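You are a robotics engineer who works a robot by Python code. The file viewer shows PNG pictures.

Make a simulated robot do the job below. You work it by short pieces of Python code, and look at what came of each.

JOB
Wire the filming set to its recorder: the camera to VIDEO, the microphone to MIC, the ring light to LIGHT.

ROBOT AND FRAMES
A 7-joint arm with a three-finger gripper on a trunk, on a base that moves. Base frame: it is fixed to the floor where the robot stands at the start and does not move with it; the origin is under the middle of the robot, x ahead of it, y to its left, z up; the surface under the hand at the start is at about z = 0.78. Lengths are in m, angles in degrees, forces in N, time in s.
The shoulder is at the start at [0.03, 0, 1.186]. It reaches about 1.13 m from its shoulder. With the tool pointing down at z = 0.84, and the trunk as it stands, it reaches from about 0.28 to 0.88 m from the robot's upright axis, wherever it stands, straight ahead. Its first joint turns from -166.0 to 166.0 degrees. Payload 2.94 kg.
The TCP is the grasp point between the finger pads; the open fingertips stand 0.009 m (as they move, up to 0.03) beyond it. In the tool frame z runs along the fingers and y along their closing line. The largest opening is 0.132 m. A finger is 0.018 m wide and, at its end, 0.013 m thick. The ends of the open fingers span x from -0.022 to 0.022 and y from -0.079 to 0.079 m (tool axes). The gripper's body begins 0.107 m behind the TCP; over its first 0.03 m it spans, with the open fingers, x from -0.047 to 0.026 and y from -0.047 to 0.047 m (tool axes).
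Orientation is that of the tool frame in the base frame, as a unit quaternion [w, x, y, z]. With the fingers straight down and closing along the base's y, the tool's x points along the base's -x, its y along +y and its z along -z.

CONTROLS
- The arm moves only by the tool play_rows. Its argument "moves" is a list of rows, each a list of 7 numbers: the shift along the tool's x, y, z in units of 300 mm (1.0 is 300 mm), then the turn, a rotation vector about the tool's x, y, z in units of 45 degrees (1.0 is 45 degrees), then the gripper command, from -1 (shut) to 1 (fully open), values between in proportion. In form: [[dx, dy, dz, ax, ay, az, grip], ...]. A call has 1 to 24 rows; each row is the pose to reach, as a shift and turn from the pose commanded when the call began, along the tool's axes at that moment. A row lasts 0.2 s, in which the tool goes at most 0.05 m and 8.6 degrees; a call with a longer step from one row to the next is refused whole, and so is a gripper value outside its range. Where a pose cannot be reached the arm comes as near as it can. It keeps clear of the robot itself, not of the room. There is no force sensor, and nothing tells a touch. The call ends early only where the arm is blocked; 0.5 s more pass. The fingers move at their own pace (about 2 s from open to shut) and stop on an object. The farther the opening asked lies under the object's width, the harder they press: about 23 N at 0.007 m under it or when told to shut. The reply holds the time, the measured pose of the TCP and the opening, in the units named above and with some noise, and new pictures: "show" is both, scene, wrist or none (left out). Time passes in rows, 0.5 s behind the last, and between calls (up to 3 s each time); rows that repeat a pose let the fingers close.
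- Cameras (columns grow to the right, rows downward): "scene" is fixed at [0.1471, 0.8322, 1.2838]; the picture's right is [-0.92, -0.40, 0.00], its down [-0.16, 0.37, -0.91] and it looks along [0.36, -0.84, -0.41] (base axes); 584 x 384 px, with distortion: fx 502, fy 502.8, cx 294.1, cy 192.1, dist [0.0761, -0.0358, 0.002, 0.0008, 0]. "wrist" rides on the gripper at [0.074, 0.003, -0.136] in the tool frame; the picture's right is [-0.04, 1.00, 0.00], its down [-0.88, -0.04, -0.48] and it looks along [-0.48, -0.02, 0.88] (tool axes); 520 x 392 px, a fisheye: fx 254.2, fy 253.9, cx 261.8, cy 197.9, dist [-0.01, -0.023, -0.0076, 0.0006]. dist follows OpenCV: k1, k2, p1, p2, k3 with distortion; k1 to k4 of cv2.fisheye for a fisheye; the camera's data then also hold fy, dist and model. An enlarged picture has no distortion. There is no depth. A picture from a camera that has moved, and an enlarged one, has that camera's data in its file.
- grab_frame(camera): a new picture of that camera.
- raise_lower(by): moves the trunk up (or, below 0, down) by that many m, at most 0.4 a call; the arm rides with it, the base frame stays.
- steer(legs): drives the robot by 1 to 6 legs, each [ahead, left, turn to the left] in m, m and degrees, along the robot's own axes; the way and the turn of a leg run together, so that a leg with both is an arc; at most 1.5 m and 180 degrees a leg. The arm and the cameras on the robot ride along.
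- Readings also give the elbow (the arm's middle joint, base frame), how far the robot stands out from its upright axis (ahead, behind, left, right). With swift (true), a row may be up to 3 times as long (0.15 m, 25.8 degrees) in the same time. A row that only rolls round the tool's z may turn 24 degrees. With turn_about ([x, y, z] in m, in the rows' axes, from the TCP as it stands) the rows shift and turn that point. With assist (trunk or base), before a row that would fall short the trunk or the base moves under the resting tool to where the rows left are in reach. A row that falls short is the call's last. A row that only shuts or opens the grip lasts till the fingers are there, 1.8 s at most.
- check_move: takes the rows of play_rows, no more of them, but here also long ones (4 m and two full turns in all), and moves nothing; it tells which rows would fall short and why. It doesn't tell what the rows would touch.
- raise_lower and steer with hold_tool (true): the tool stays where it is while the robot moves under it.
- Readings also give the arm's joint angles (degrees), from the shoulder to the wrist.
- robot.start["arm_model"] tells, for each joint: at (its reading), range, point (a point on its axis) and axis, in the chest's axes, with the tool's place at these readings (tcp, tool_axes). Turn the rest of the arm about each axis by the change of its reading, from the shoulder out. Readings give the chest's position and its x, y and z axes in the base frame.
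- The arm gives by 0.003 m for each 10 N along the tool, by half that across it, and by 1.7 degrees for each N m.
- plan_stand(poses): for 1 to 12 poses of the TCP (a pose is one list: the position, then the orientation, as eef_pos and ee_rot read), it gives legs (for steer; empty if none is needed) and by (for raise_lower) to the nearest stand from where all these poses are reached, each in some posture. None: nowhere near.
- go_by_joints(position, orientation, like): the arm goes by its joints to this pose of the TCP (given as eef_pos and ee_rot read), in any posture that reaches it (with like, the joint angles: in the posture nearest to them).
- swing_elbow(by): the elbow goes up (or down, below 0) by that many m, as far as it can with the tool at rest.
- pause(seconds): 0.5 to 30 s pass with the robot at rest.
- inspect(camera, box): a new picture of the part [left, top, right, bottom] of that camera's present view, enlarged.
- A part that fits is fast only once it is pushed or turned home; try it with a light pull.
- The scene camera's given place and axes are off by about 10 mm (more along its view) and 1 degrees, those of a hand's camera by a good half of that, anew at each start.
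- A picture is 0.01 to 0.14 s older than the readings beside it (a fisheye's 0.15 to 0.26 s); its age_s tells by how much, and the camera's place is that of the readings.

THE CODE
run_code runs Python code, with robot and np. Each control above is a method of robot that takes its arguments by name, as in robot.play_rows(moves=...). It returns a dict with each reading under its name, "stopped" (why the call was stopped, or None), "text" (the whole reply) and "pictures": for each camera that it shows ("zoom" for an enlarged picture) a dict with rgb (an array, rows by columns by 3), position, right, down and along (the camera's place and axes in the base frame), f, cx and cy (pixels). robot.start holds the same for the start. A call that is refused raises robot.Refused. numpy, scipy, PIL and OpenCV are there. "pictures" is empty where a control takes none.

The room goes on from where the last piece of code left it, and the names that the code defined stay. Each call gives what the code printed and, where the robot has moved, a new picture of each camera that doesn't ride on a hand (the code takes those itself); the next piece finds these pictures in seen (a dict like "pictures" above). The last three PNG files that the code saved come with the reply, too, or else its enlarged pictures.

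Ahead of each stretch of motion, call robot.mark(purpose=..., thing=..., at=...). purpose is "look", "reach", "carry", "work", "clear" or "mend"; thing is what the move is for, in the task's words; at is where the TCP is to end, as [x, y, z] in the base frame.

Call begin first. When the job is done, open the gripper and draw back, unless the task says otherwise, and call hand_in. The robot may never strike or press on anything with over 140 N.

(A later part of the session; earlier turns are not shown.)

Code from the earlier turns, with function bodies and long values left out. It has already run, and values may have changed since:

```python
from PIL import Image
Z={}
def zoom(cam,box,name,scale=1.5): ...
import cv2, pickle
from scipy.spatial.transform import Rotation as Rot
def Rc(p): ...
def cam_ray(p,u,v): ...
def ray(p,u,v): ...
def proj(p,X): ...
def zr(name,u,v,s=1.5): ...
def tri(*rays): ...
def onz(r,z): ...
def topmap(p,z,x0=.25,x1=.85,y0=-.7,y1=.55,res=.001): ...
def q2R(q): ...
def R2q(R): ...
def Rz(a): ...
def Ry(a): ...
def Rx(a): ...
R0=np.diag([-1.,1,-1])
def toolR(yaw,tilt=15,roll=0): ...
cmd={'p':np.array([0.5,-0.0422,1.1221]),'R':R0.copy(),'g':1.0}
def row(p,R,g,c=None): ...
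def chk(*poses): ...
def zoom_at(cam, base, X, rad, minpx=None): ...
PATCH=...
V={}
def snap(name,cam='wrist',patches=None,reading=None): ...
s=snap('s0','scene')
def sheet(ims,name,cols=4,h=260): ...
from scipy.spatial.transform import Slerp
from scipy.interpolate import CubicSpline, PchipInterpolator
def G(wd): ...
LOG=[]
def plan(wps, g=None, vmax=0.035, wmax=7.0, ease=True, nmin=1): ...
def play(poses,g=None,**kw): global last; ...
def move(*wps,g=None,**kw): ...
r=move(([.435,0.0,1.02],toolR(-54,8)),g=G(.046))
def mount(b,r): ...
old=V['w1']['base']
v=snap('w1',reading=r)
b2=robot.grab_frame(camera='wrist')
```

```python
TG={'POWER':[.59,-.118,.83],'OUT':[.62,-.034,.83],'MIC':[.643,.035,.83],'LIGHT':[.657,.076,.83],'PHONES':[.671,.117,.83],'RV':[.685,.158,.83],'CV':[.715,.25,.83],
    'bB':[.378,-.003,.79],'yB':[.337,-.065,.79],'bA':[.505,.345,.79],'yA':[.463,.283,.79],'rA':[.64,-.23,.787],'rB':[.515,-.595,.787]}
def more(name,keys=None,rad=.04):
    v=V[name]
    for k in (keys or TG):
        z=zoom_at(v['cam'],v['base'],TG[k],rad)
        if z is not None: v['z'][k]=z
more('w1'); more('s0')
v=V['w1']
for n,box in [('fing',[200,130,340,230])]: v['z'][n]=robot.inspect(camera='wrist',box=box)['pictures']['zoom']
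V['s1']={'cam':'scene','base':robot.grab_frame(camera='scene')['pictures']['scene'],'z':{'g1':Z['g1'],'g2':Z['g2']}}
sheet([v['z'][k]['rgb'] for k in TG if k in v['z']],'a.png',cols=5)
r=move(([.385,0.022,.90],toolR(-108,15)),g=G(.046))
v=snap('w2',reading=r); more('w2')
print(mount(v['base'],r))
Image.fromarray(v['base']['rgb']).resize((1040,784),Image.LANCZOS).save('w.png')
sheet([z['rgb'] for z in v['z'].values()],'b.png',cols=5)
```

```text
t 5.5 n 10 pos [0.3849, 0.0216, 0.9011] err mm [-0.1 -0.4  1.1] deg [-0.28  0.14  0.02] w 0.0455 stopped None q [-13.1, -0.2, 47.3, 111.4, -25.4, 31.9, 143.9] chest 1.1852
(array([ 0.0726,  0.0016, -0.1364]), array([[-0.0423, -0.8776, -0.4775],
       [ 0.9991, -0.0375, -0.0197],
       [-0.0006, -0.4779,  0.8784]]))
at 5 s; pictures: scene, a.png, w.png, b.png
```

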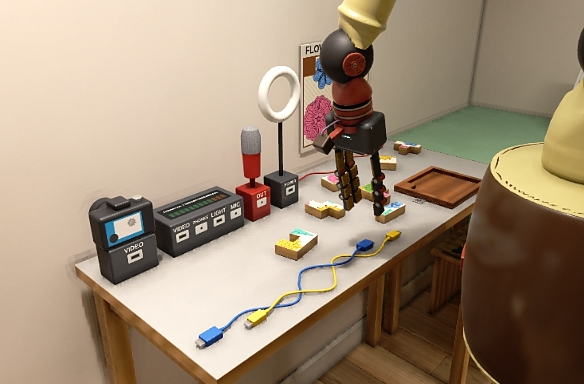

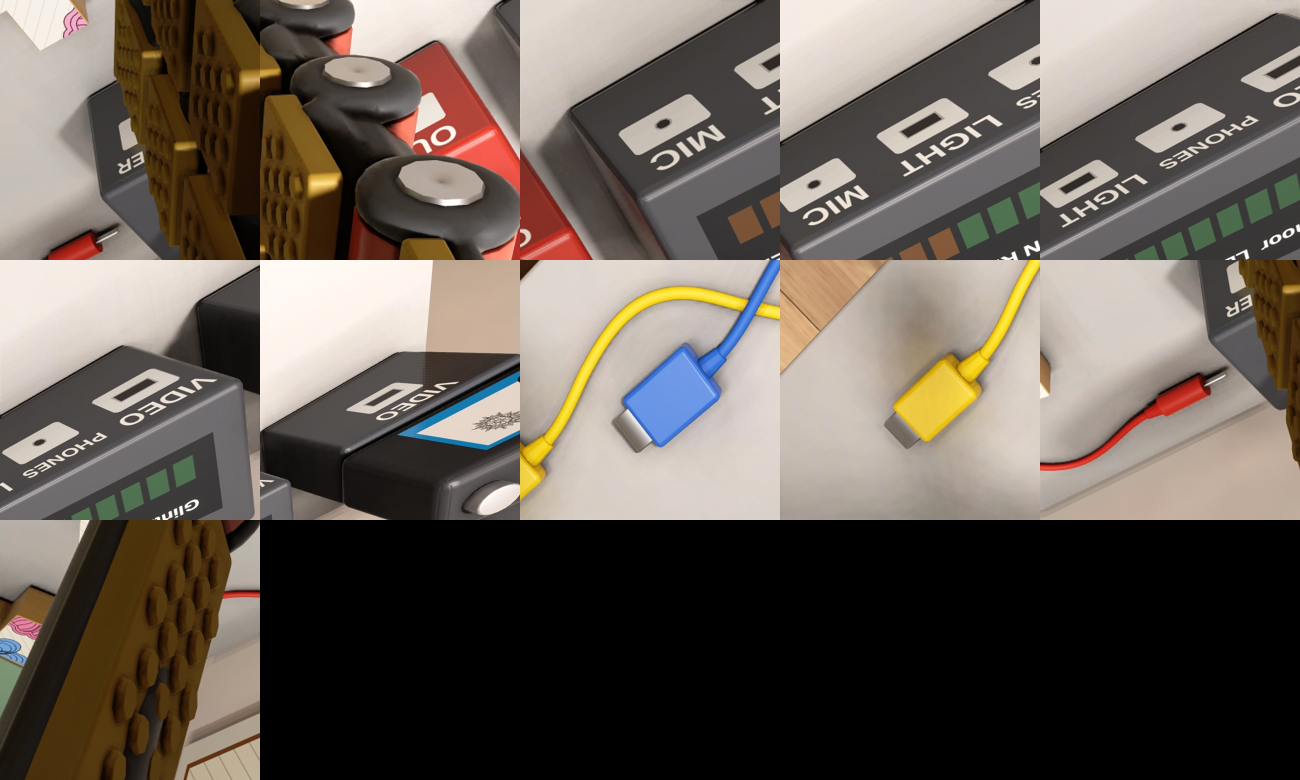

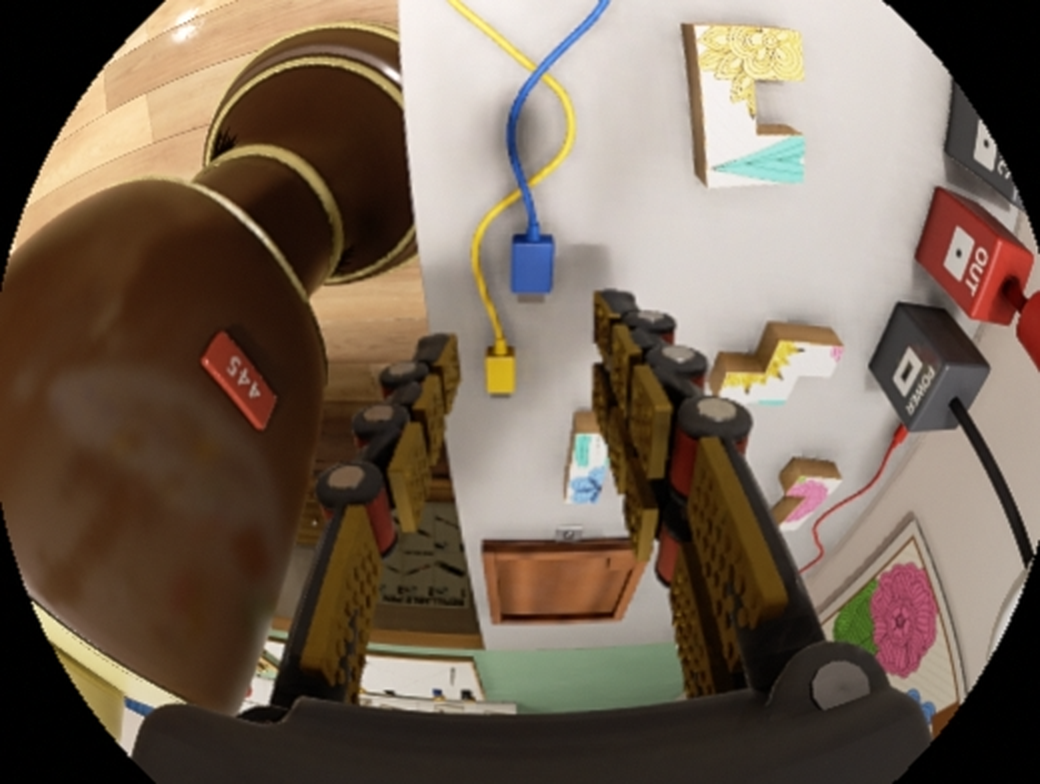

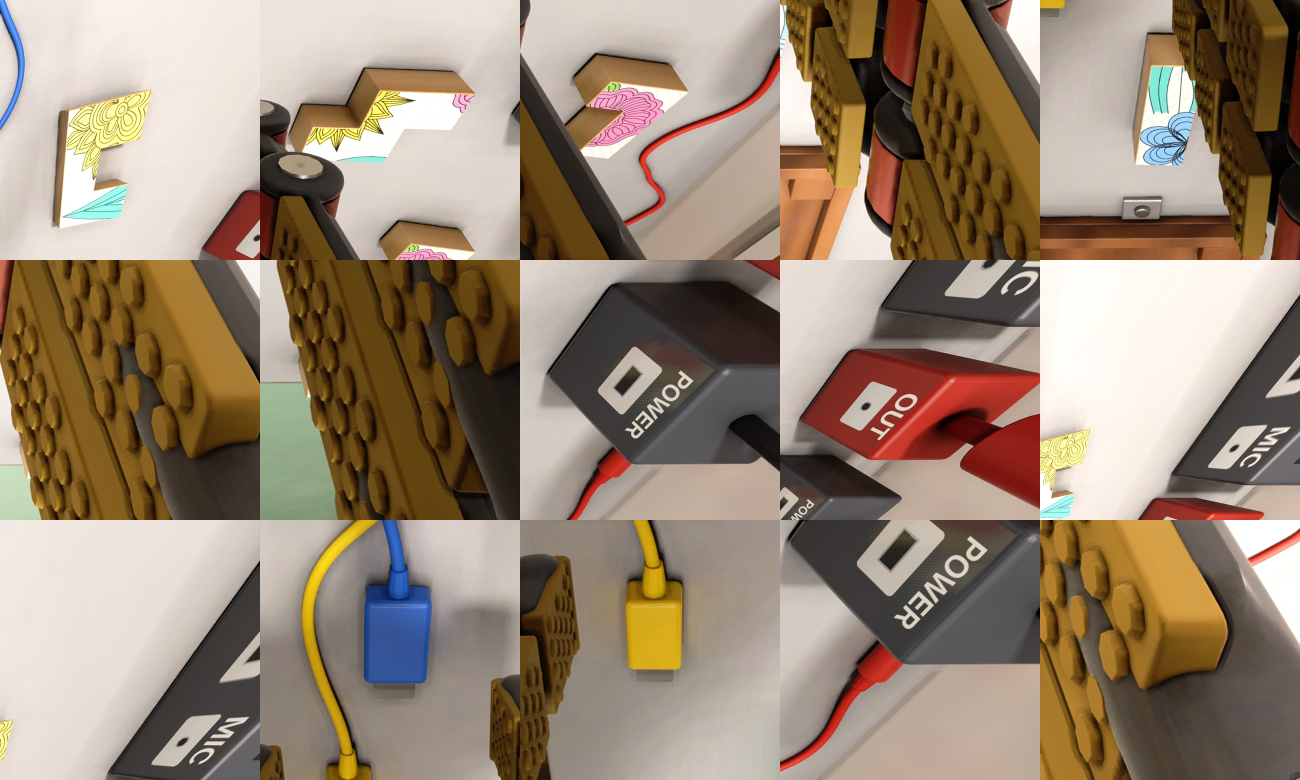

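```python
from scipy.optimize import least_squares
CAL={'wrist':np.zeros(6),'scene':np.zeros(6)}   # correction in the camera's own frame: shift, rotvec
DV={}  # per view correction (base frame shift, rotvec about the camera)
def fixed(p,cam,view=None,cal=None,dv=None):
    c=CAL[cam] if cal is None else cal
    R=Rc(p); pos=np.array(p['position'])+R@c[:3]; R=R@Rot.from_rotvec(c[3:]).as_matrix()
    d=dv if dv is not None else DV.get(view)
    if d is not None: pos=pos+d[:3]; R=Rot.from_rotvec(d[3:]).as_matrix()@R
    q=dict(p); q.update(position=pos,right=R[:,0],down=R[:,1],along=R[:,2]); return q
def P_(view,key): v=V[view]; return fixed(v['z'][key] if key else v['base'],v['cam'],view)
def rect(p,O,ex,ey,nx,ny,res):
    a=(np.arange(nx)-(nx-1)/2)*res; b=(np.arange(ny)-(ny-1)/2)*res
    A,B=np.meshgrid(a,b); X=np.array(O)+A[...,None]*np.array(ex)+B[...,None]*np.array(ey)
    uv=proj(p,X.reshape(-1,3)).reshape(ny,nx,2).astype(np.float32)
    return cv2.remap(p['rgb'],uv[...,0],uv[...,1],cv2.INTER_CUBIC),uv
sift=cv2.SIFT_create(contrastThreshold=0.02)
def gray(im): 
    g=im.max(2).astype(np.float32); g=cv2.GaussianBlur(g,(0,0),1.0)
    m=cv2.GaussianBlur(g,(0,0),8); s=np.sqrt(cv2.GaussianBlur((g-m)**2,(0,0),8))+8
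    return np.clip(128+50*(g-m)/s,0,255).astype(np.uint8)
def prect(view,k,res=.0002,n=640): return rect(P_(view,k),PATCH[k],[0,-1,0],[-1,0,0],n,n,res)
def topmask(im):
    hsv=cv2.cvtColor(im,cv2.COLOR_RGB2HSV).astype(int)
    g=im.max(2).astype(np.float32); e=np.abs(g-cv2.GaussianBlur(g,(0,0),2))
    return e
REF={}
def reffeat(k,view):
    im,uv=prect(view,k); g=gray(im)
    hsv=cv2.cvtColor(im,cv2.COLOR_RGB2HSV)
    br=cv2.dilate(im.max(2),np.ones((5,5),np.uint8))
    e=cv2.GaussianBlur(topmask(im),(0,0),5)
    m=((e>np.percentile(e,90)*0.8)).astype(np.uint8); m=cv2.erode(m,np.ones((15,15),np.uint8)); m[:60]=0;m[-60:]=0;m[:,:60]=0;m[:,-60:]=0
    pts=cv2.goodFeaturesToTrack(g,40,.1,18,mask=m,blockSize=11)
    REF[k]=dict(view=view,im=im,uv=uv,g=g,pts=pts[:,0],kp=sift.detectAndCompute(g,cv2.dilate(m,np.ones((21,21),np.uint8))))
def samp(uv,pts): return cv2.remap(uv,pts[:,0].astype(np.float32).reshape(-1,1),pts[:,1].astype(np.float32).reshape(-1,1),cv2.INTER_LINEAR)[:,0]
OBS={}
def match(view,k,verbose=True):
    f=REF[k]
    if view==f['view']:
        px=samp(f['uv'],f['pts'])
        for i,u in enumerate(px): OBS[(view,k,i)]=cam_ray(V[view]['z'][k],*u)
        return
    for key in [o for o in OBS if o[:2]==(view,k)]: del OBS[key]
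    if k not in V[view]['z']: return
    im,uv=prect(view,k); g=gray(im); kp,de=sift.detectAndCompute(g,None)
    if de is None or len(kp)<5: return
    ms=[m for m,n in cv2.BFMatcher().knnMatch(f['kp'][1],de,k=2) if m.distance<.85*n.distance]
    if len(ms)<6: return
    a=np.float32([f['kp'][0][m.queryIdx].pt for m in ms]); b=np.float32([kp[m.trainIdx].pt for m in ms])
    A,inl=cv2.estimateAffine2D(a,b,ransacReprojThreshold=2.5,maxIters=5000)
    if A is None or inl.sum()<6 or np.abs(A[:,:2]-np.eye(2)).max()>.15: 
        if verbose: print(view,k,'no match')
        return
    gw=cv2.warpAffine(g,A,g.shape[::-1],flags=cv2.INTER_CUBIC|cv2.WARP_INVERSE_MAP)
    n=0;h=16
    for i,pt in enumerate(f['pts']):
        x,y=pt.astype(int); T=f['g'][y-h:y+h+1,x-h:x+h+1]; S=gw[y-h-5:y+h+6,x-h-5:x+h+6]
        c=cv2.matchTemplate(S,T,cv2.TM_CCOEFF_NORMED); j,i2=np.unravel_index(c.argmax(),c.shape)
        if c.max()<.7 or min(j,i2)==0 or max(j,i2)==10: continue
        sx=.5*(c[j,i2-1]-c[j,i2+1])/(c[j,i2-1]-2*c[j,i2]+c[j,i2+1]); sy=.5*(c[j-1,i2]-c[j+1,i2])/(c[j-1,i2]-2*c[j,i2]+c[j+1,i2])
        q=A@np.array([pt[0]+i2-5+sx,pt[1]+j-5+sy,1]); u=samp(uv,q[None])[0]
        OBS[(view,k,i)]=cam_ray(V[view]['z'][k],*u); n+=1
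    if verbose: print(view,k,'sift',int(inl.sum()),'pts',n)
for k in ['U','Zp','L','P','I','Sq']:
    reffeat(k,'w0')
    for vw in ['w0','w1','w2','s0']: match(vw,k)
ims=[]
for k in REF:
    im=REF[k]['im'].copy()
    for p in REF[k]['pts']: cv2.circle(im,tuple(int(x) for x in p),5,(255,0,0),2)
    ims.append(im)
sheet(ims,'a.png',cols=3,h=400)
```

```text
w1 U sift 181 pts 27
w2 U sift 154 pts 27
s0 U sift 72 pts 25
w1 Zp sift 149 pts 20
w2 Zp sift 120 pts 20
s0 Zp sift 67 pts 20
w1 L sift 184 pts 30
w2 L sift 121 pts 30
s0 L sift 61 pts 30
w1 P sift 91 pts 8
w2 P no match
s0 P sift 104 pts 34
w1 I sift 133 pts 18
w2 I sift 89 pts 15
s0 I sift 53 pts 15
w1 Sq no match
w2 Sq no match
s0 Sq sift 49 pts 28
at 5 s; pictures: a.png
```

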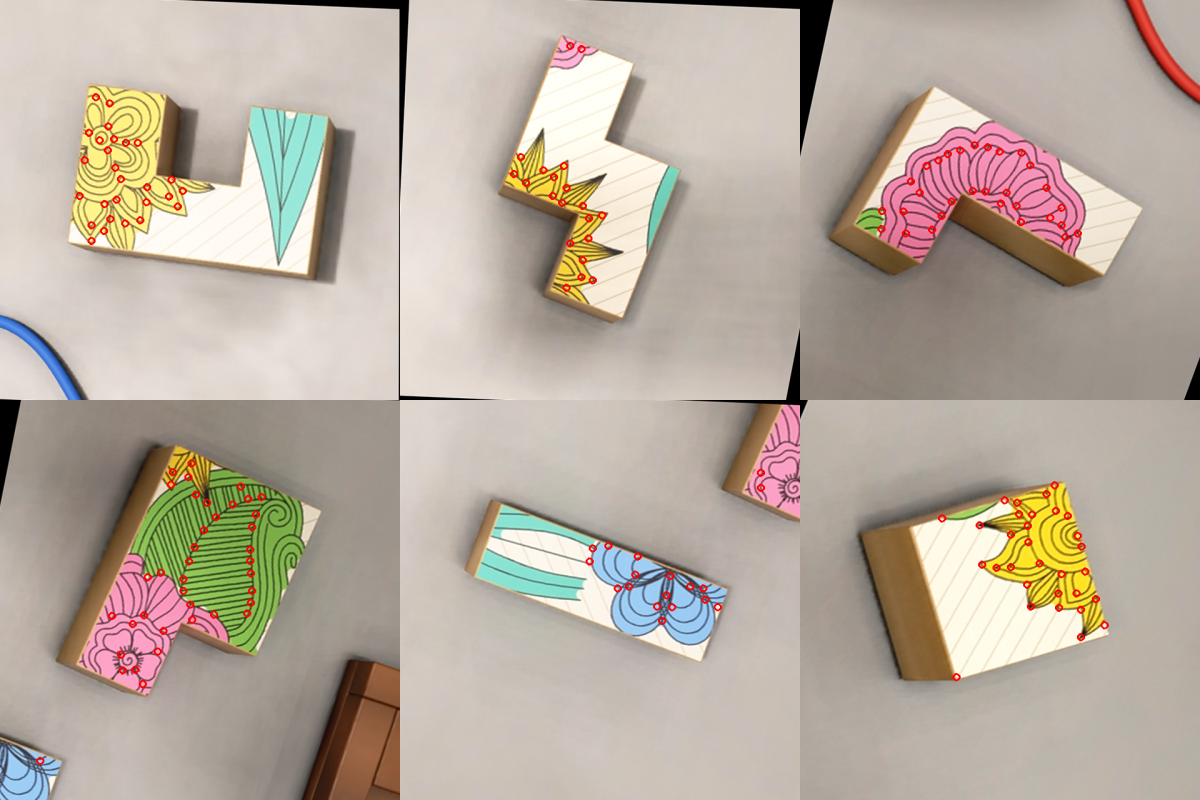

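```python
YAW={k:-19. for k in ['POWER','OUT','MIC','LIGHT','PHONES','RV','CV']}
def srect(p,k,res=.0001,nx=700,ny=600):
    l=Rz(YAW[k])@[0,1,0]; return rect(p,TG[k],-l,[0,0,-1],nx,ny,res)
def hole(p,k):
    im,uv=srect(p,k); g=cv2.GaussianBlur(im.min(2).astype(np.float32),(0,0),1.2)
    ok=(uv[...,0]>=0)&(uv[...,1]>=0)&(uv[...,0]<p['rgb'].shape[1]-1)&(uv[...,1]<p['rgb'].shape[0]-1)
    best=None
    for th in [130,100,160,80]:
        cs,hi=cv2.findContours(((g>th)&ok).astype(np.uint8),cv2.RETR_CCOMP,cv2.CHAIN_APPROX_NONE)
        for c,h in zip(cs,hi[0] if hi is not None else []):
            if h[3]<0: continue
            a=cv2.contourArea(c); A=cv2.contourArea(cs[h[3]])
            if not(40000<A<85000 and 800<a<20000): continue
            M=cv2.moments(c); cc=np.array([M['m10'],M['m01']])/M['m00']; M=cv2.moments(cs[h[3]]); c2=np.array([M['m10'],M['m01']])/M['m00']
            if np.linalg.norm(cc-c2)>25: continue
            d=np.linalg.norm(cc-[350,300])
            if d<260 and(best is None or d<best[0]): best=(d,cc,c2,cv2.minAreaRect(c),cv2.minAreaRect(cs[h[3]]))
        if best: break
    if best is None: return None,im
    cv2.drawMarker(im,tuple(int(round(x)) for x in best[1]),(0,255,0),0,30,1)
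    return dict(px=samp(uv,best[1][None])[0],cc=best[1],c2=best[2],hole=best[3],plate=best[4]),im
def addholes(view,keys=None,show=None):
    ims=[]
    for k in (keys or YAW):
        if k not in V[view]['z']: continue
        h,im=hole(P_(view,k),k); ims.append(im)
        if h: OBS[(view,k,0)]=cam_ray(V[view]['z'][k],*h['px']); print(view,k,h['cc'].round(1),(h['c2']-h['cc']).round(1),np.round(h['hole'][1],0),np.round(h['plate'][1],0),round(h['plate'][2],1))
    return ims
for k in ['POWER','OUT','MIC','LIGHT','PHONES']: V['w0']['z'][k]=Z['w_dev']
ims=[]
for vw in ['w0','w1','w2','s0']: ims+=addholes(vw)
sheet(ims,'a.png',cols=6,h=200)
```

```text
w0 POWER [306.6 245.6] [ 0.1 -8.2] [141.  69.] [178. 273.] 89.3
w0 OUT [315.5 283.5] [ 1.  -8.1] [53. 54.] [178. 277.] 89.0
w0 MIC [317.  278.5] [ 2.6 -8.1] [53. 51.] [184. 280.] 89.1
w0 LIGHT [316.4 282.9] [ 3. -8.] [140.  64.] [188. 282.] 89.2
w0 PHONES [314.3 287.5] [ 4.1 -8.3] [47. 48.] [191. 287.] 88.7
w1 MIC [259.7 292. ] [ 0.9 -3.5] [51. 52.] [278. 179.] -0.0
w1 LIGHT [257.4 294.2] [ 1.5 -3.5] [137.  62.] [180. 280.] 89.6
w1 PHONES [253.8 295.6] [ 1.9 -3.6] [50. 50.] [180. 280.] 90.0
w1 RV [248.6 299.9] [ 3.2 -3.2] [157.  62.] [181. 280.] 90.0
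w1 CV [243.1 288.6] [ 3.8 -3.1] [ 62. 158.] [181. 283.] 89.5
w2 POWER [324.4 352.1] [-2.3 -2.1] [140.  63.] [282. 177.] 0.7
w2 OUT [326.6 350.3] [-0.2 -2. ] [51. 49.] [279. 177.] 0.7
w2 MIC [329.  336.6] [ 0.9 -2.1] [49. 47.] [275. 177.] 0.7
s0 LIGHT [554.  442.9] [-1.9 -1.6] [143.  64.] [183. 286.] 90.0
s0 PHONES [537.6 437.7] [-1.9 -1.7] [50. 52.] [287. 182.] 0.4
s0 RV [523.3 433.7] [-1.1 -1.3] [159.  60.] [185. 288.] 90.0
s0 CV [478.4 416.9] [-0.7 -1.3] [160.  63.] [182. 283.] 90.0
at 5 s; pictures: a.png
```

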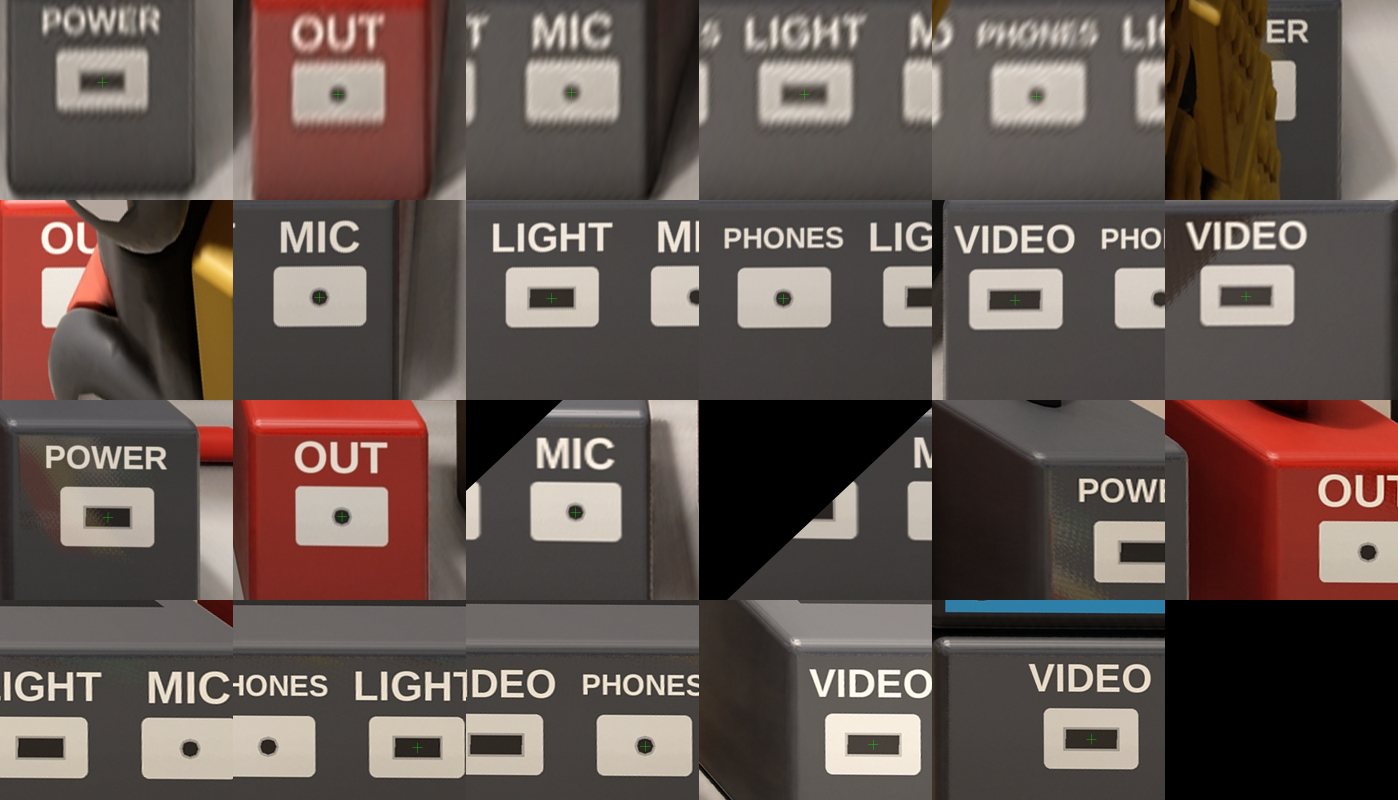

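```python
PT={}
def BA(sp=.0008,sr=.1,verbose=True,extra=None,skip=()):
    global ZTOP
    keys=[o for o in OBS if o[0] not in skip]
    from collections import Counter
    cnt=Counter(o[1:] for o in keys); keys=[o for o in keys if cnt[o[1:]]>=2]
    pts=sorted(set(o[1:] for o in keys)); pi={p:i for i,p in enumerate(pts)}
    views=sorted(set(o[0] for o in keys)); vi={v:i for i,v in enumerate(views)}; wv=[v for v in views if V[v]['cam']=='wrist']
    I=np.array([pi[o[1:]] for o in keys]); J=np.array([vi[o[0]] for o in keys]); D=np.array([OBS[o] for o in keys])
    top=np.array([p[0][:2].rstrip('_') in ('U','Zp','L','P','I','Sq','T') and p[0] not in YAW for p in pts])
    wo=np.array([1. if top[i] else 2.5 for i in I])
    def cams(x):
        O=[];R=[]
        for v in views:
            cam=V[v]['cam']; c=x[:6] if cam=='wrist' else x[6:12]
            dv=x[13+6*wv.index(v):19+6*wv.index(v)] if v in wv else np.zeros(6)
            q=fixed(V[v]['base'],cam,None,c,dv); O.append(q['position']); R.append(np.c_[q['right'],q['down'],q['along']])
        return np.array(O),np.array(R)
    rob=np.ones(len(keys))
    def solve(x):
        O,R=cams(x); o=O[J]; d=np.einsum('nij,nj->ni',R[J],D); Pm=np.eye(3)-d[:,:,None]*d[:,None,:]
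        dist=np.where([V[views[j]]['cam']=='scene' for j in J],1.,.35) if False else dist0
        for it in range(2):
            w_=(wo*rob/(dist*sig))**2
            A=np.zeros((len(pts),3,3));b=np.zeros((len(pts),3))
            np.add.at(A,I,Pm*w_[:,None,None]); np.add.at(b,I,np.einsum('nij,nj->ni',Pm,o)*w_[:,None])
            A[top,2,2]+=1/.0003**2; b[top,2]+=x[12]/.0003**2
            X=np.linalg.solve(A,b[...,None])[...,0]; dist=np.linalg.norm(X[I]-o,axis=1)
        e=np.einsum('nij,nj->ni',Pm,X[I]-o)
        return X,e,dist
    dist0=np.array([1. if V[views[j]]['cam']=='scene' else .35 for j in J]); sig=np.array([.0003 if V[views[j]]['cam']=='scene' else .0007 for j in J])
    def f(x):
        X,e,dist=solve(x)
        r=[(e*(wo*rob/(dist*sig))[:,None]).ravel(),(X[top,2]-x[12])/.0003,x[:3]/.005,x[3:6]/np.radians(.7),x[6:9]/.015,x[9:12]/np.radians(1.2)]
        for k,v in enumerate(wv): s=V[v].get('s',1); r+=[x[13+6*k:16+6*k]/(sp*s),x[16+6*k:19+6*k]/np.radians(sr*s)]
        if extra: r.append(extra(x))
        return np.concatenate(r)
    x=np.r_[CAL['wrist'],CAL['scene'],.803,np.concatenate([DV.get(v,np.zeros(6)) for v in wv])]
    for it in range(3):
        s=least_squares(f,x,x_scale=.001,method='lm'); x=s.x
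        X,e,dist=solve(x); n=np.linalg.norm(e,axis=1)/(dist*sig); rob[:]=1/np.sqrt(1+(n/1.5)**2)
    CAL['wrist']=x[:6];CAL['scene']=x[6:12];ZTOP=x[12]
    for k,v in enumerate(wv): DV[v]=x[13+6*k:19+6*k]
    for p,Xp in zip(pts,X): PT[p]=Xp
    sd=np.sqrt(np.diag(np.linalg.inv(s.jac.T@s.jac)))
    u=np.r_[[1000]*3,[57.3]*3]
    if verbose:
        print('wrist',(x[:6]*u).round(2),'sd',(sd[:6]*u).round(2)); print('scene',(x[6:12]*u).round(2),'sd',(sd[6:12]*u).round(2)); print('ztop',x[12].round(4),sd[12].round(4))
        for v in views[-verbose:] if verbose is not True else views: print(v,(DV.get(v,np.zeros(6))*u).round(2),'res mm med',(np.median(np.linalg.norm(e[J==vi[v]],axis=1))*1000).round(3),'max',(np.max(np.linalg.norm(e[J==vi[v]],axis=1))*1000).round(2),'n',(J==vi[v]).sum())
        for p in pts:
            if p[0] in YAW: print(p,PT[p].round(4))
BA()
```

```text
wrist [-1.36  0.02  4.73  0.12  0.21 -0.35] sd [1.04 2.81 3.66 0.07 0.24 0.32]
scene [ -3.15   4.08 -15.64  -0.06  -1.19  -0.29] sd [6.   4.28 4.66 0.03 0.36 0.17]
ztop 0.7977 0.0049
s0 [0. 0. 0. 0. 0. 0.] res mm med 0.05 max 0.18 n 156
w0 [-0.46 -0.34  1.31 -0.02 -0.1  -0.57] res mm med 0.044 max 0.16 n 163
w1 [ 1.02  0.11 -2.81 -0.13  0.06 -0.62] res mm med 0.062 max 0.19 n 108
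w2 [-0.56  0.19  1.5   0.19  0.04  1.19] res mm med 0.06 max 0.17 n 95
('CV', 0) [0.7279 0.26   0.8157]
('LIGHT', 0) [0.6672 0.0806 0.8155]
('MIC', 0) [0.6532 0.0383 0.815 ]
('OUT', 0) [ 0.629  -0.0327  0.8151]
('PHONES', 0) [0.6815 0.1228 0.8156]
('POWER', 0) [ 0.5995 -0.1191  0.8155]
('RV', 0) [0.6957 0.1651 0.8157]
at 5 s; pictures: none, as the robot has not moved
```

```python
old=V['w2']
v=snap('w2',reading=last); more('w2')
print(old['base']['position'],v['base']['position'],old['base']['age_s'],v['base']['age_s'])
a=cv2.cvtColor(old['z']['U']['rgb'],cv2.COLOR_RGB2GRAY).astype(np.float32); b=cv2.cvtColor(v['z']['U']['rgb'],cv2.COLOR_RGB2GRAY).astype(np.float32)
print(cv2.phaseCorrelate(a,b), np.abs(a-b).mean())
for k in REF: match('w2',k)
addholes('w2')
for k in YAW: TG[k]=list(PT[(k,0)])
more('s0',list(YAW)); addholes('s0')
BA()
```

```text
[0.4192 0.1219 1.0135] [0.4192 0.1219 1.0135] 0.252 0.252
((-0.0022272081529308707, 0.001981712918620815), 0.983964361915536) 0.93846154
w2 U sift 154 pts 27
w2 Zp sift 124 pts 20
w2 L sift 115 pts 30
w2 P no match
w2 I sift 69 pts 15
w2 Sq no match
w2 POWER [267.2 371.9] [-2.5 -2.1] [138.  64.] [176. 273.] 90.0
w2 OUT [284.1 385.1] [-0.2 -2. ] [50. 50.] [177. 274.] 90.0
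w2 MIC [285.5 383.4] [ 0.6 -2. ] [50. 51.] [178. 274.] 90.0
s0 POWER [349.9 299.3] [-3.  -1.5] [146.  70.] [183. 283.] 90.0
s0 OUT [351.6 296.6] [-2.4 -1.7] [52. 53.] [282. 182.] 0.0
s0 MIC [353.  294.7] [-2.1 -1.7] [51. 52.] [182. 284.] 90.0
s0 LIGHT [349.8 299.4] [-2.1 -1.6] [141.  64.] [184. 283.] 90.0
s0 PHONES [349.4 299.5] [-1.9 -1.7] [51. 51.] [283. 183.] -0.0
s0 RV [348.  299.1] [-1.3 -1.1] [160.  63.] [183. 284.] 89.8
s0 CV [349.2 299.7] [-0.8 -1.3] [160.  63.] [183. 283.] 90.0
wrist [-1.33 -0.03  4.9   0.13  0.19 -0.31] sd [1.04 2.81 3.66 0.07 0.24 0.32]
scene [ -4.15   4.13 -15.76  -0.07  -1.14  -0.29] sd [5.97 4.28 4.65 0.03 0.35 0.17]
ztop 0.7974 0.0049
s0 [0. 0. 0. 0. 0. 0.] res mm med 0.052 max 0.17 n 159
w0 [-0.47 -0.36  1.32 -0.02 -0.11 -0.57] res mm med 0.05 max 0.15 n 163
w1 [ 1.06  0.14 -2.85 -0.14  0.06 -0.62] res mm med 0.058 max 0.13 n 108
w2 [-0.58  0.18  1.52  0.21  0.02  1.2 ] res mm med 0.053 max 0.14 n 95
('CV', 0) [0.7283 0.2598 0.8153]
('LIGHT', 0) [0.6674 0.0803 0.8152]
('MIC', 0) [0.653  0.0381 0.8151]
('OUT', 0) [ 0.6289 -0.0329  0.8151]
('PHONES', 0) [0.6818 0.1225 0.8153]
('POWER', 0) [ 0.5994 -0.1193  0.8152]
('RV', 0) [0.6961 0.1649 0.8153]
at 5 s; pictures: 121_zoom.png, 122_zoom.png, 123_zoom.png
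```

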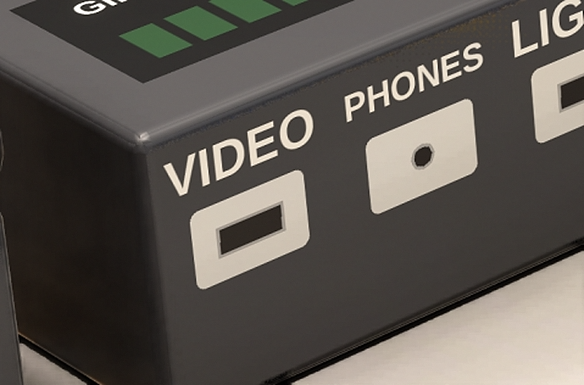

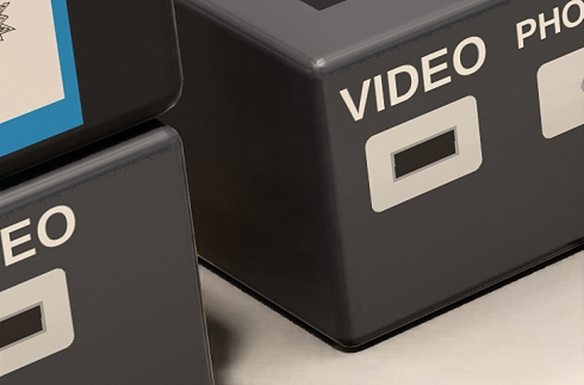

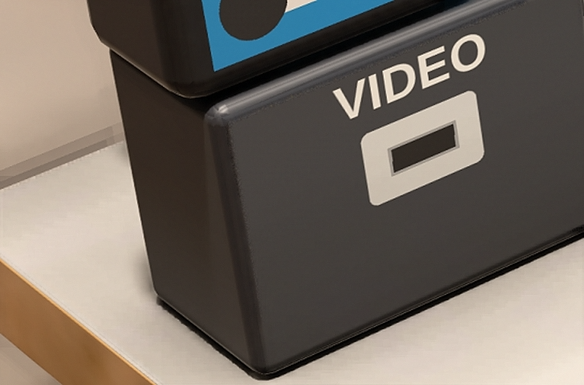

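```python
V['w2']['s']=10; BA()
def chroma(im,col):
    f=cv2.GaussianBlur(im.astype(np.float32),(0,0),.7); R,Gc,B=f[...,0],f[...,1],f[...,2]
    if col=='b': return (B-R)
    if col=='y': return np.minimum(R,Gc*1.15)-B
    if col=='r': return R-np.maximum(Gc,B)*1.3
def outline(p,col,th=None,seed=None):
    c=chroma(p['rgb'],col); th=th or {'b':35,'y':70,'r':30}[col]
    up=cv2.resize(c,None,fx=2,fy=2,interpolation=cv2.INTER_CUBIC)
    cs,_=cv2.findContours((up>th).astype(np.uint8),cv2.RETR_EXTERNAL,cv2.CHAIN_APPROX_NONE)
    cs=[x for x in cs if len(x)>150]
    pts=np.concatenate([x[:,0] for x in cs]).astype(float)[::4]; pts=(pts+.5)/2-.5
    H,W=c.shape; return pts[(pts[:,0]>2)&(pts[:,1]>2)&(pts[:,0]<W-3)&(pts[:,1]<H-3)]
def rays(p,uv):
    d=np.c_[(uv[:,0]-p['cx'])/p['f'],(uv[:,1]-p['cy'])/p['f'],np.ones(len(uv))]; d/=np.linalg.norm(d,axis=1)[:,None]; return d@Rc(p).T
ANG=np.arange(0,2*np.pi,np.pi/36)
def sdist(O,d,C,R,dim,cyl=False):
    # dim: half length, half width, half height, corner radius
    u=np.cross(d,R[:,0]); u/=np.linalg.norm(u,axis=1)[:,None]; v=np.cross(d,u)
    ang=np.arange(0,2*np.pi,np.pi/90) if cyl else ANG
    N=u[:,None]*np.cos(ang)[None,:,None]+v[:,None]*np.sin(ang)[None,:,None]
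    if not cyl:
        ex=[np.cross(d,R[:,i]) for i in (1,2)]; ex=[e/np.linalg.norm(e,axis=1)[:,None] for e in ex]
        N=np.concatenate([N,np.stack(ex+[-e for e in ex],1)],1)
    L=N@R; r=dim[3]
    h=np.abs(L[...,0])*(dim[0]-r)+(np.hypot(L[...,1],L[...,2])*(dim[1]-r) if cyl else np.abs(L[...,1])*(dim[1]-r)+np.abs(L[...,2])*(dim[2]-r))+r
    return (N@(O-C)-h).max(1)
def plugR(a): return Rz(a[0])@Ry(a[1])@Rx(a[2])
def draw(p,C,R,dim,pts=None,cyl=False,tip=None):
    im=cv2.resize(p['rgb'],None,fx=1.5,fy=1.5,interpolation=cv2.INTER_CUBIC)
    def seg(a,b,col): 
        u=(proj(p,[C+R@np.array(a),C+R@np.array(b)])+.5)*1.5-.5; cv2.line(im,tuple((u[0]*16).astype(int)),tuple((u[1]*16).astype(int)),col,1,cv2.LINE_AA,4)
    def box(x0,x1,b,c,col,cyl):
        ring=[(b*np.cos(t),b*np.sin(t)) for t in np.arange(24)*np.pi/12] if cyl else [(b,c),(-b,c),(-b,-c),(b,-c)]
        for i,(y,z) in enumerate(ring):
            y2,z2=ring[i-1]; seg((x0,y,z),(x0,y2,z2),col); seg((x1,y,z),(x1,y2,z2),col)
            if not cyl: seg((x0,y,z),(x1,y,z),col)
    box(-dim[0],dim[0],dim[1],dim[2],(0,255,0),cyl)
    if tip: box(dim[0],dim[0]+tip[0],tip[1],tip[2],(255,0,255),cyl)
    if pts is not None:
        for u in pts: cv2.circle(im,tuple(((u+.5)*1.5-.5).round().astype(int)),1,(255,255,255),-1)
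    return im
def fitplug(pics,col,C,ang,dim,free='xyzw',freedim=(),cyl=False,gate=(.004,.002,.001,.0006),th=None,tip=None,out='fit.png',prior=None):
    x0=np.r_[C,np.radians(ang)*.02,dim]; idx=[ 'xyzwpr'.index(c) for c in free]+[6+i for i in freedim]
    U=[outline(p,col,th) for p in pics]; Dd=[rays(p,u) for p,u in zip(pics,U)]; x=x0.copy()
    un=lambda x:(x[:3],plugR(np.degrees(x[3:6]/.02)),x[6:])
    for g in gate:
        C_,R_,dm=un(x); sel=[]
        for p,d in zip(pics,Dd):
            s=sdist(p['position'],d,C_,R_,dm,cyl)
            # leave out the strain relief
            sr=sdist(p['position'],d,C_-R_[:,0]*(dm[0]+.01),R_,[.01,.0046,.0046,.001],True)
            sel.append((np.abs(s)<g)&(sr>0))
        def f(y):
            xx=x.copy(); xx[idx]=y; C_,R_,dm=un(xx)
            r=[sdist(p['position'],d[s],C_,R_,dm,cyl)/.0001 for p,d,s in zip(pics,Dd,sel)]
            return np.concatenate(r+[(y-x0[idx])/.003])
        s=least_squares(f,x[idx],loss='cauchy',f_scale=max(1,g/.0006),x_scale=.001); x[idx]=s.x
    C_,R_,dm=un(x); a=np.degrees(x[3:6]/.02)
    print('C',C_.round(4),'ang',a.round(2),'dim mm',(dm*1000).round(2),'med res mm',(np.median(np.abs(s.fun))*.1).round(3),[int(k.sum()) for k in sel])
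    if out: sheet([draw(p,C_,R_,dm,u[k],cyl,tip) for p,u,k in zip(pics,U,sel)],out,cols=2 if len(pics)>1 else 1,h=620 if len(pics)>1 else 780)
    return C_,a,dm
V['w0']['z']['bB']=Z['w_pB'];V['w0']['z']['yB']=Z['w_pB'];V['w0']['z']['bA']=Z['w_pA'];V['w0']['z']['yA']=Z['w_pA']
def blobray(p,col):
    c=chroma(p['rgb'],col)>{'b':35,'y':70,'r':30}[col]; dt=cv2.distanceTransform(c.astype(np.uint8),cv2.DIST_L2,5)
    m=dt>.6*dt.max(); n,lab,st,ce=cv2.connectedComponentsWithStats(m.astype(np.uint8)); k=1+st[1:,4].argmax(); return ray(p,*ce[k])
pics=[P_(v,'bB') for v in ['w0','w1','w2','s0']]
C,_=tri(*[blobray(p,'b') for p in pics]); print(C,_)
bB=fitplug(pics,'b',C,[-108,0,0],[.015,.0115,.007,.0015],freedim=(0,1,2,3))
```

```text
wrist [ 4.03  2.1   2.64 -0.13 -0.14  0.1 ] sd [1.78 2.91 4.05 0.1  0.26 0.4 ]
scene [-4.65 -6.49  5.58 -0.03 -1.23 -0.26] sd [7.04 4.92 8.04 0.03 0.42 0.2 ]
ztop 0.8137 0.006
s0 [0. 0. 0. 0. 0. 0.] res mm med 0.037 max 0.14 n 159
w0 [-0.06  0.21  0.45  0.02 -0.07  0.01] res mm med 0.028 max 0.13 n 163
w1 [ 0.07 -0.21 -0.55  0.03  0.05 -0.04] res mm med 0.037 max 0.11 n 108
w2 [-2.82  2.32  8.39  0.52 -0.12  1.84] res mm med 0.034 max 0.08 n 95
('CV', 0) [0.7221 0.2564 0.8311]
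('LIGHT', 0) [0.6632 0.0823 0.8311]
('MIC', 0) [0.6493 0.0414 0.8311]
('OUT', 0) [ 0.626  -0.0275  0.8311]
('PHONES', 0) [0.6771 0.1233 0.8312]
('POWER', 0) [ 0.5975 -0.1114  0.8311]
('RV', 0) [0.6909 0.1643 0.8312]
[0.3862 0.0029 0.7985] [0.0005, 0.0002, 0.0006, 0.0002]
C [0.3862 0.0024 0.7983] ang [-110.1    0.     0. ] dim mm [14.77 10.21  5.6   2.15] med res mm 0.064 [119, 215, 276, 170]
at 5 s; pictures: fit.png
```

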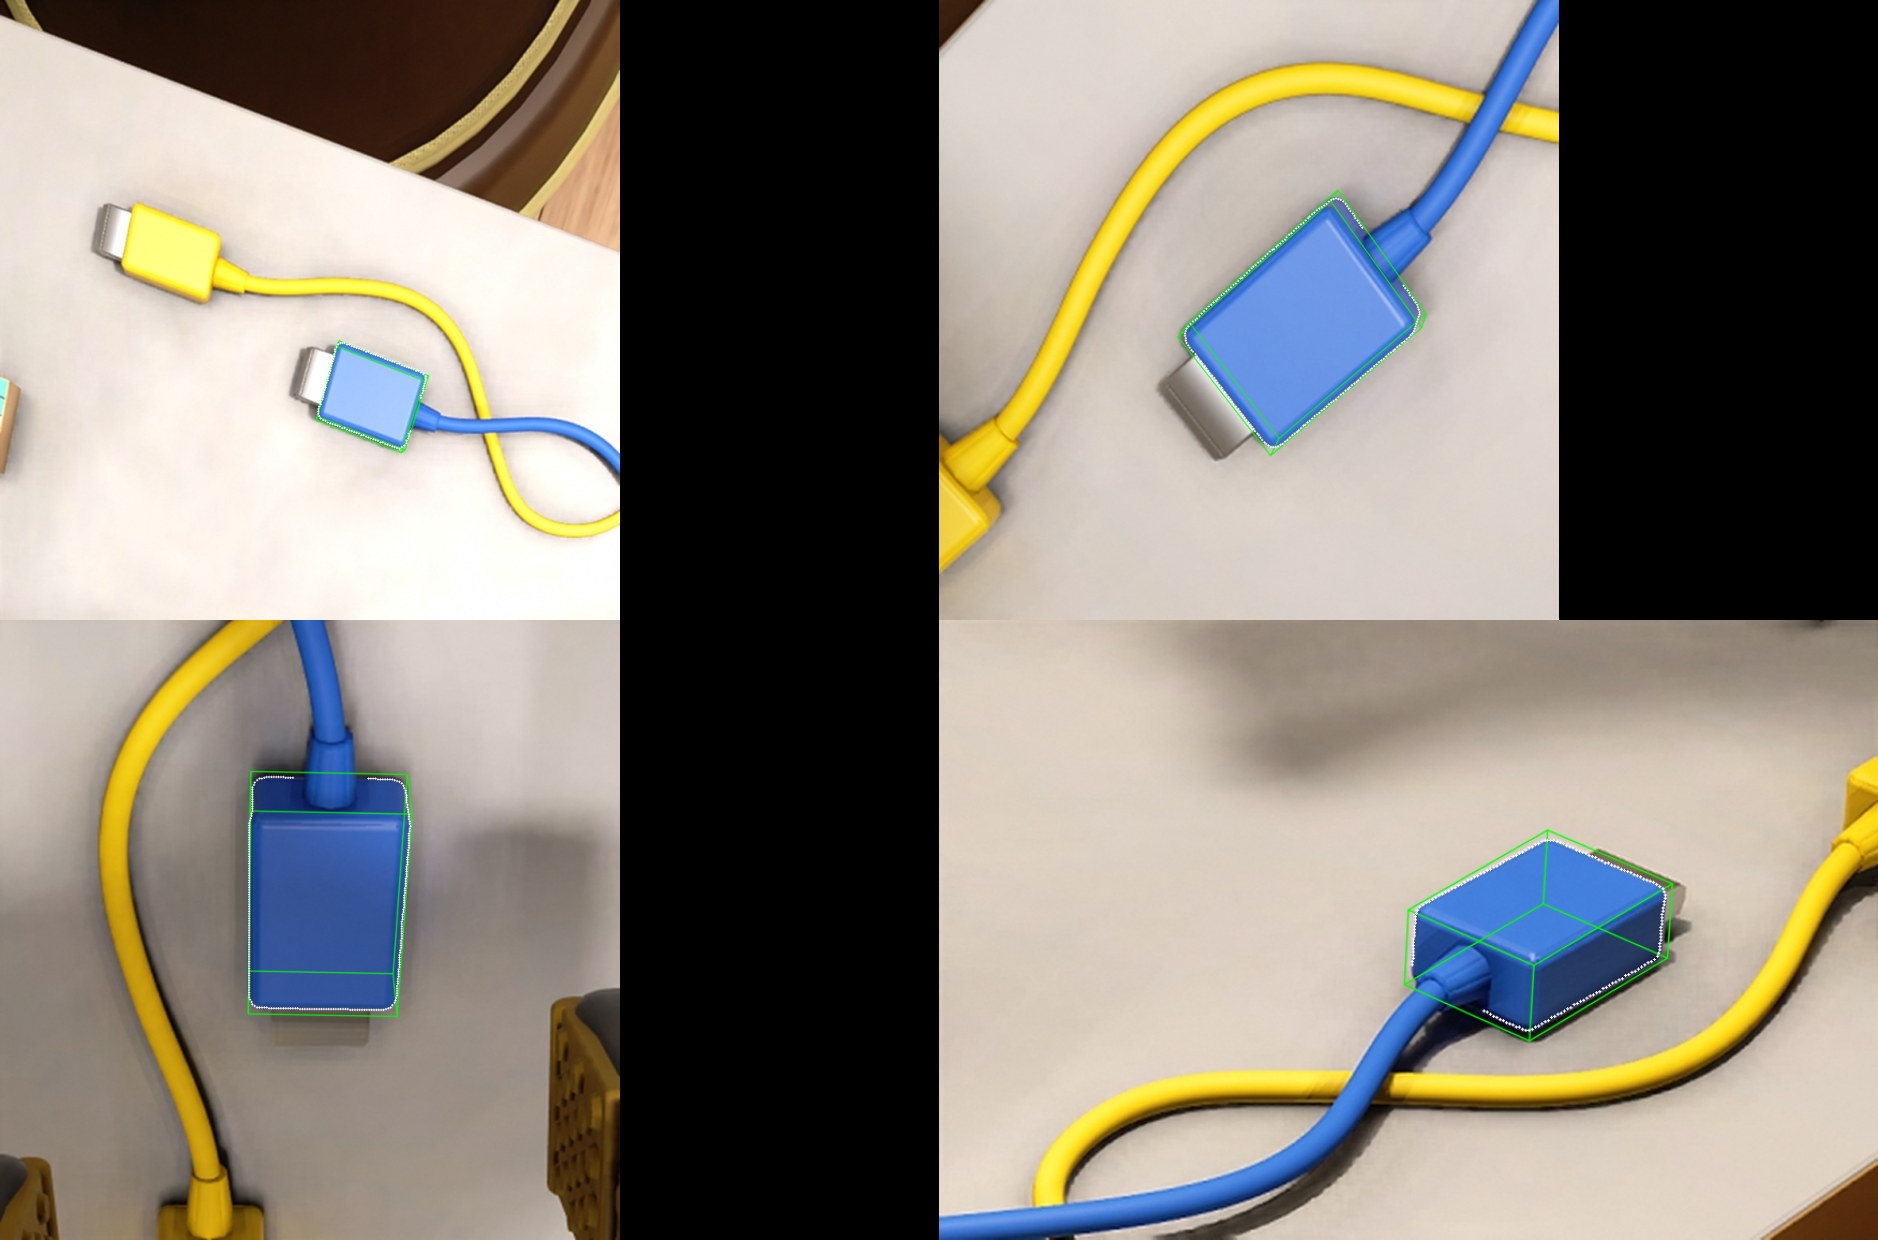

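```python
def plan(wps,vmax=.035,wmax=7.0,nmin=1,tail=(.55,.2,.03,.002),head=(.5,)):
    P=np.array([cmd['p']]+[np.array(w_[0],float) for w_ in wps]); Rs=[cmd['R']]+[w_[1] for w_ in wps]
    c=[0]
    for i in range(1,len(P)):
        a=np.degrees(Rot.from_matrix(Rs[i-1].T@Rs[i]).magnitude())
        c.append(c[-1]+max(np.linalg.norm(P[i]-P[i-1])/vmax,a/wmax,1e-3))
    c=np.array(c); f=PchipInterpolator(c,P) if len(P)>2 else (lambda s:P[0]+(P[1]-P[0])*s/c[-1]); sl=Slerp(c,Rot.from_matrix(Rs))
    n=max(nmin,int(np.ceil(c[-1]-sum(tail)-sum(head))))
    while True:
        wt=np.r_[head,np.ones(n),tail]
        s=np.minimum(np.cumsum(wt)/wt.sum()*c[-1],c[-1])
        out=[(np.array(f(x)),sl(x).as_matrix()) for x in s]
        q=[(cmd['p'],cmd['R'])]+out
        if all(np.linalg.norm(q[i+1][0]-q[i][0])<.048 and np.degrees(Rot.from_matrix(q[i][1].T@q[i+1][1]).magnitude())<8.4 for i in range(len(out))): return out
        n+=1
for k in PATCH: PATCH[k][2]=.808
for k in YAW: TG[k]=list(PT[(k,0)])
TG['bB']=[.384,.002,.794]
r=move(([.387,0.0095,.86],toolR(-110,0)),g=G(.034),nmin=2)
v=snap('w3',reading=r); more('w3',['bB','yB','POWER','OUT','MIC'])
for k in REF: match('w3',k)
addholes('w3'); V['w1']['s']=2
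BA()
Image.fromarray(v['base']['rgb']).resize((1040,784),Image.LANCZOS).save('w.png')
```

```text
t 7.0 n 7 pos [0.3874, 0.007, 0.8611] err mm [ 0.4 -2.5  1.1] deg [-0.23  0.12  0.21] w 0.0336 stopped None q [-1.2, 3.2, 46.8, 115.7, -0.5, 14.3, 111.5] chest 1.1857
w3 U sift 129 pts 27
w3 Zp sift 102 pts 20
w3 L sift 125 pts 30
w3 P sift 11 pts 1
w3 I sift 96 pts 13
w3 Sq no match
w3 POWER [355.1 327.6] [-1.3 -1.9] [138.  63.] [175. 272.] 89.7
w3 OUT [367.  329.1] [ 0.1 -1.7] [50. 52.] [270. 175.] 0.0
w3 MIC [379.9 329.2] [ 1.3 -1.8] [49. 48.] [176. 272.] 90.0
wrist [ 0.45  2.41  2.93 -0.07 -0.04 -0.01] sd [0.82 2.31 3.87 0.08 0.24 0.41]
scene [-3.32 -1.54 -6.55 -0.05 -1.3  -0.32] sd [7.09 4.13 4.19 0.03 0.43 0.19]
ztop 0.8052 0.0046
s0 [0. 0. 0. 0. 0. 0.] res mm med 0.039 max 0.14 n 159
w0 [-0.14 -0.08  0.33 -0.   -0.06 -0.04] res mm med 0.033 max 0.16 n 163
w1 [ 1.78  0.2  -2.69 -0.02  0.08 -0.1 ] res mm med 0.041 max 0.11 n 108
w2 [ 0.07  0.51  3.81  0.46 -0.06  1.77] res mm med 0.026 max 0.11 n 95
w3 [-0.31  0.01  0.29  0.04 -0.03  0.04] res mm med 0.026 max 0.14 n 94
('CV', 0) [0.7267 0.2584 0.8229]
('LIGHT', 0) [0.667  0.081  0.8229]
('MIC', 0) [0.6529 0.0393 0.8229]
('OUT', 0) [ 0.6292 -0.0308  0.8229]
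('PHONES', 0) [0.681  0.1228 0.823 ]
('POWER', 0) [ 0.6004 -0.1163  0.823 ]
('RV', 0) [0.6951 0.1646 0.823 ]
at 7 s; pictures: scene, w.png
```

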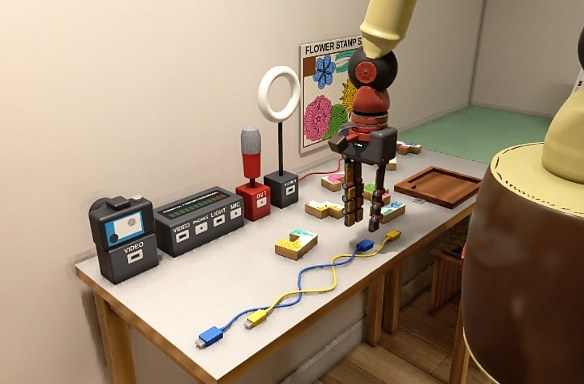

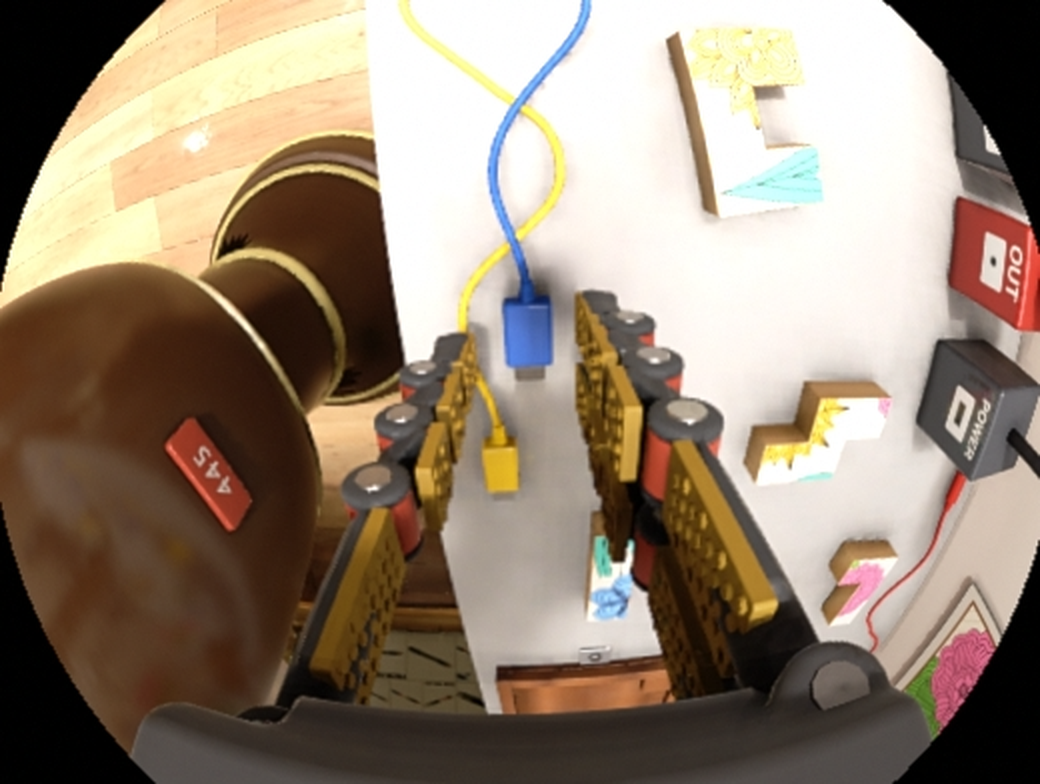

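```python
b=robot.grab_frame(camera='scene')['pictures']['scene']
zs=zoom('scene',[325,195,405,260],'fs',2); zw=zoom('wrist',[215,135,315,235],'fw',2)
V['s3']={'cam':'scene','base':b,'z':{'f':zs}}; V['w3']['z']['f']=zw
pics=[P_(v,'bB') for v in ['w1','w2','w3','s0']]
C,_=tri(*[blobray(p,'b') for p in pics]); print(C,_)
bB=fitplug(pics,'b',C,[-110,0,0],[.015,.0105,.0057,.002],freedim=(0,1,2,3),out=None)
print(mount(V['w3']['base'],last))
```

```text
[ 0.3852 -0.0002  0.7898] [0.0001, 0.0005, 0.0, 0.0003]
C [ 0.385  -0.0009  0.7896] ang [-109.91    0.      0.  ] dim mm [15.08 10.42  5.68  2.25] med res mm 0.052 [215, 276, 280, 170]
(array([ 0.0758,  0.0017, -0.1367]), array([[-0.0433, -0.8791, -0.4746],
       [ 0.9991, -0.0384, -0.0201],
       [-0.0005, -0.4751,  0.8799]]))
at 7 s; pictures: fs.png, fw.png
```

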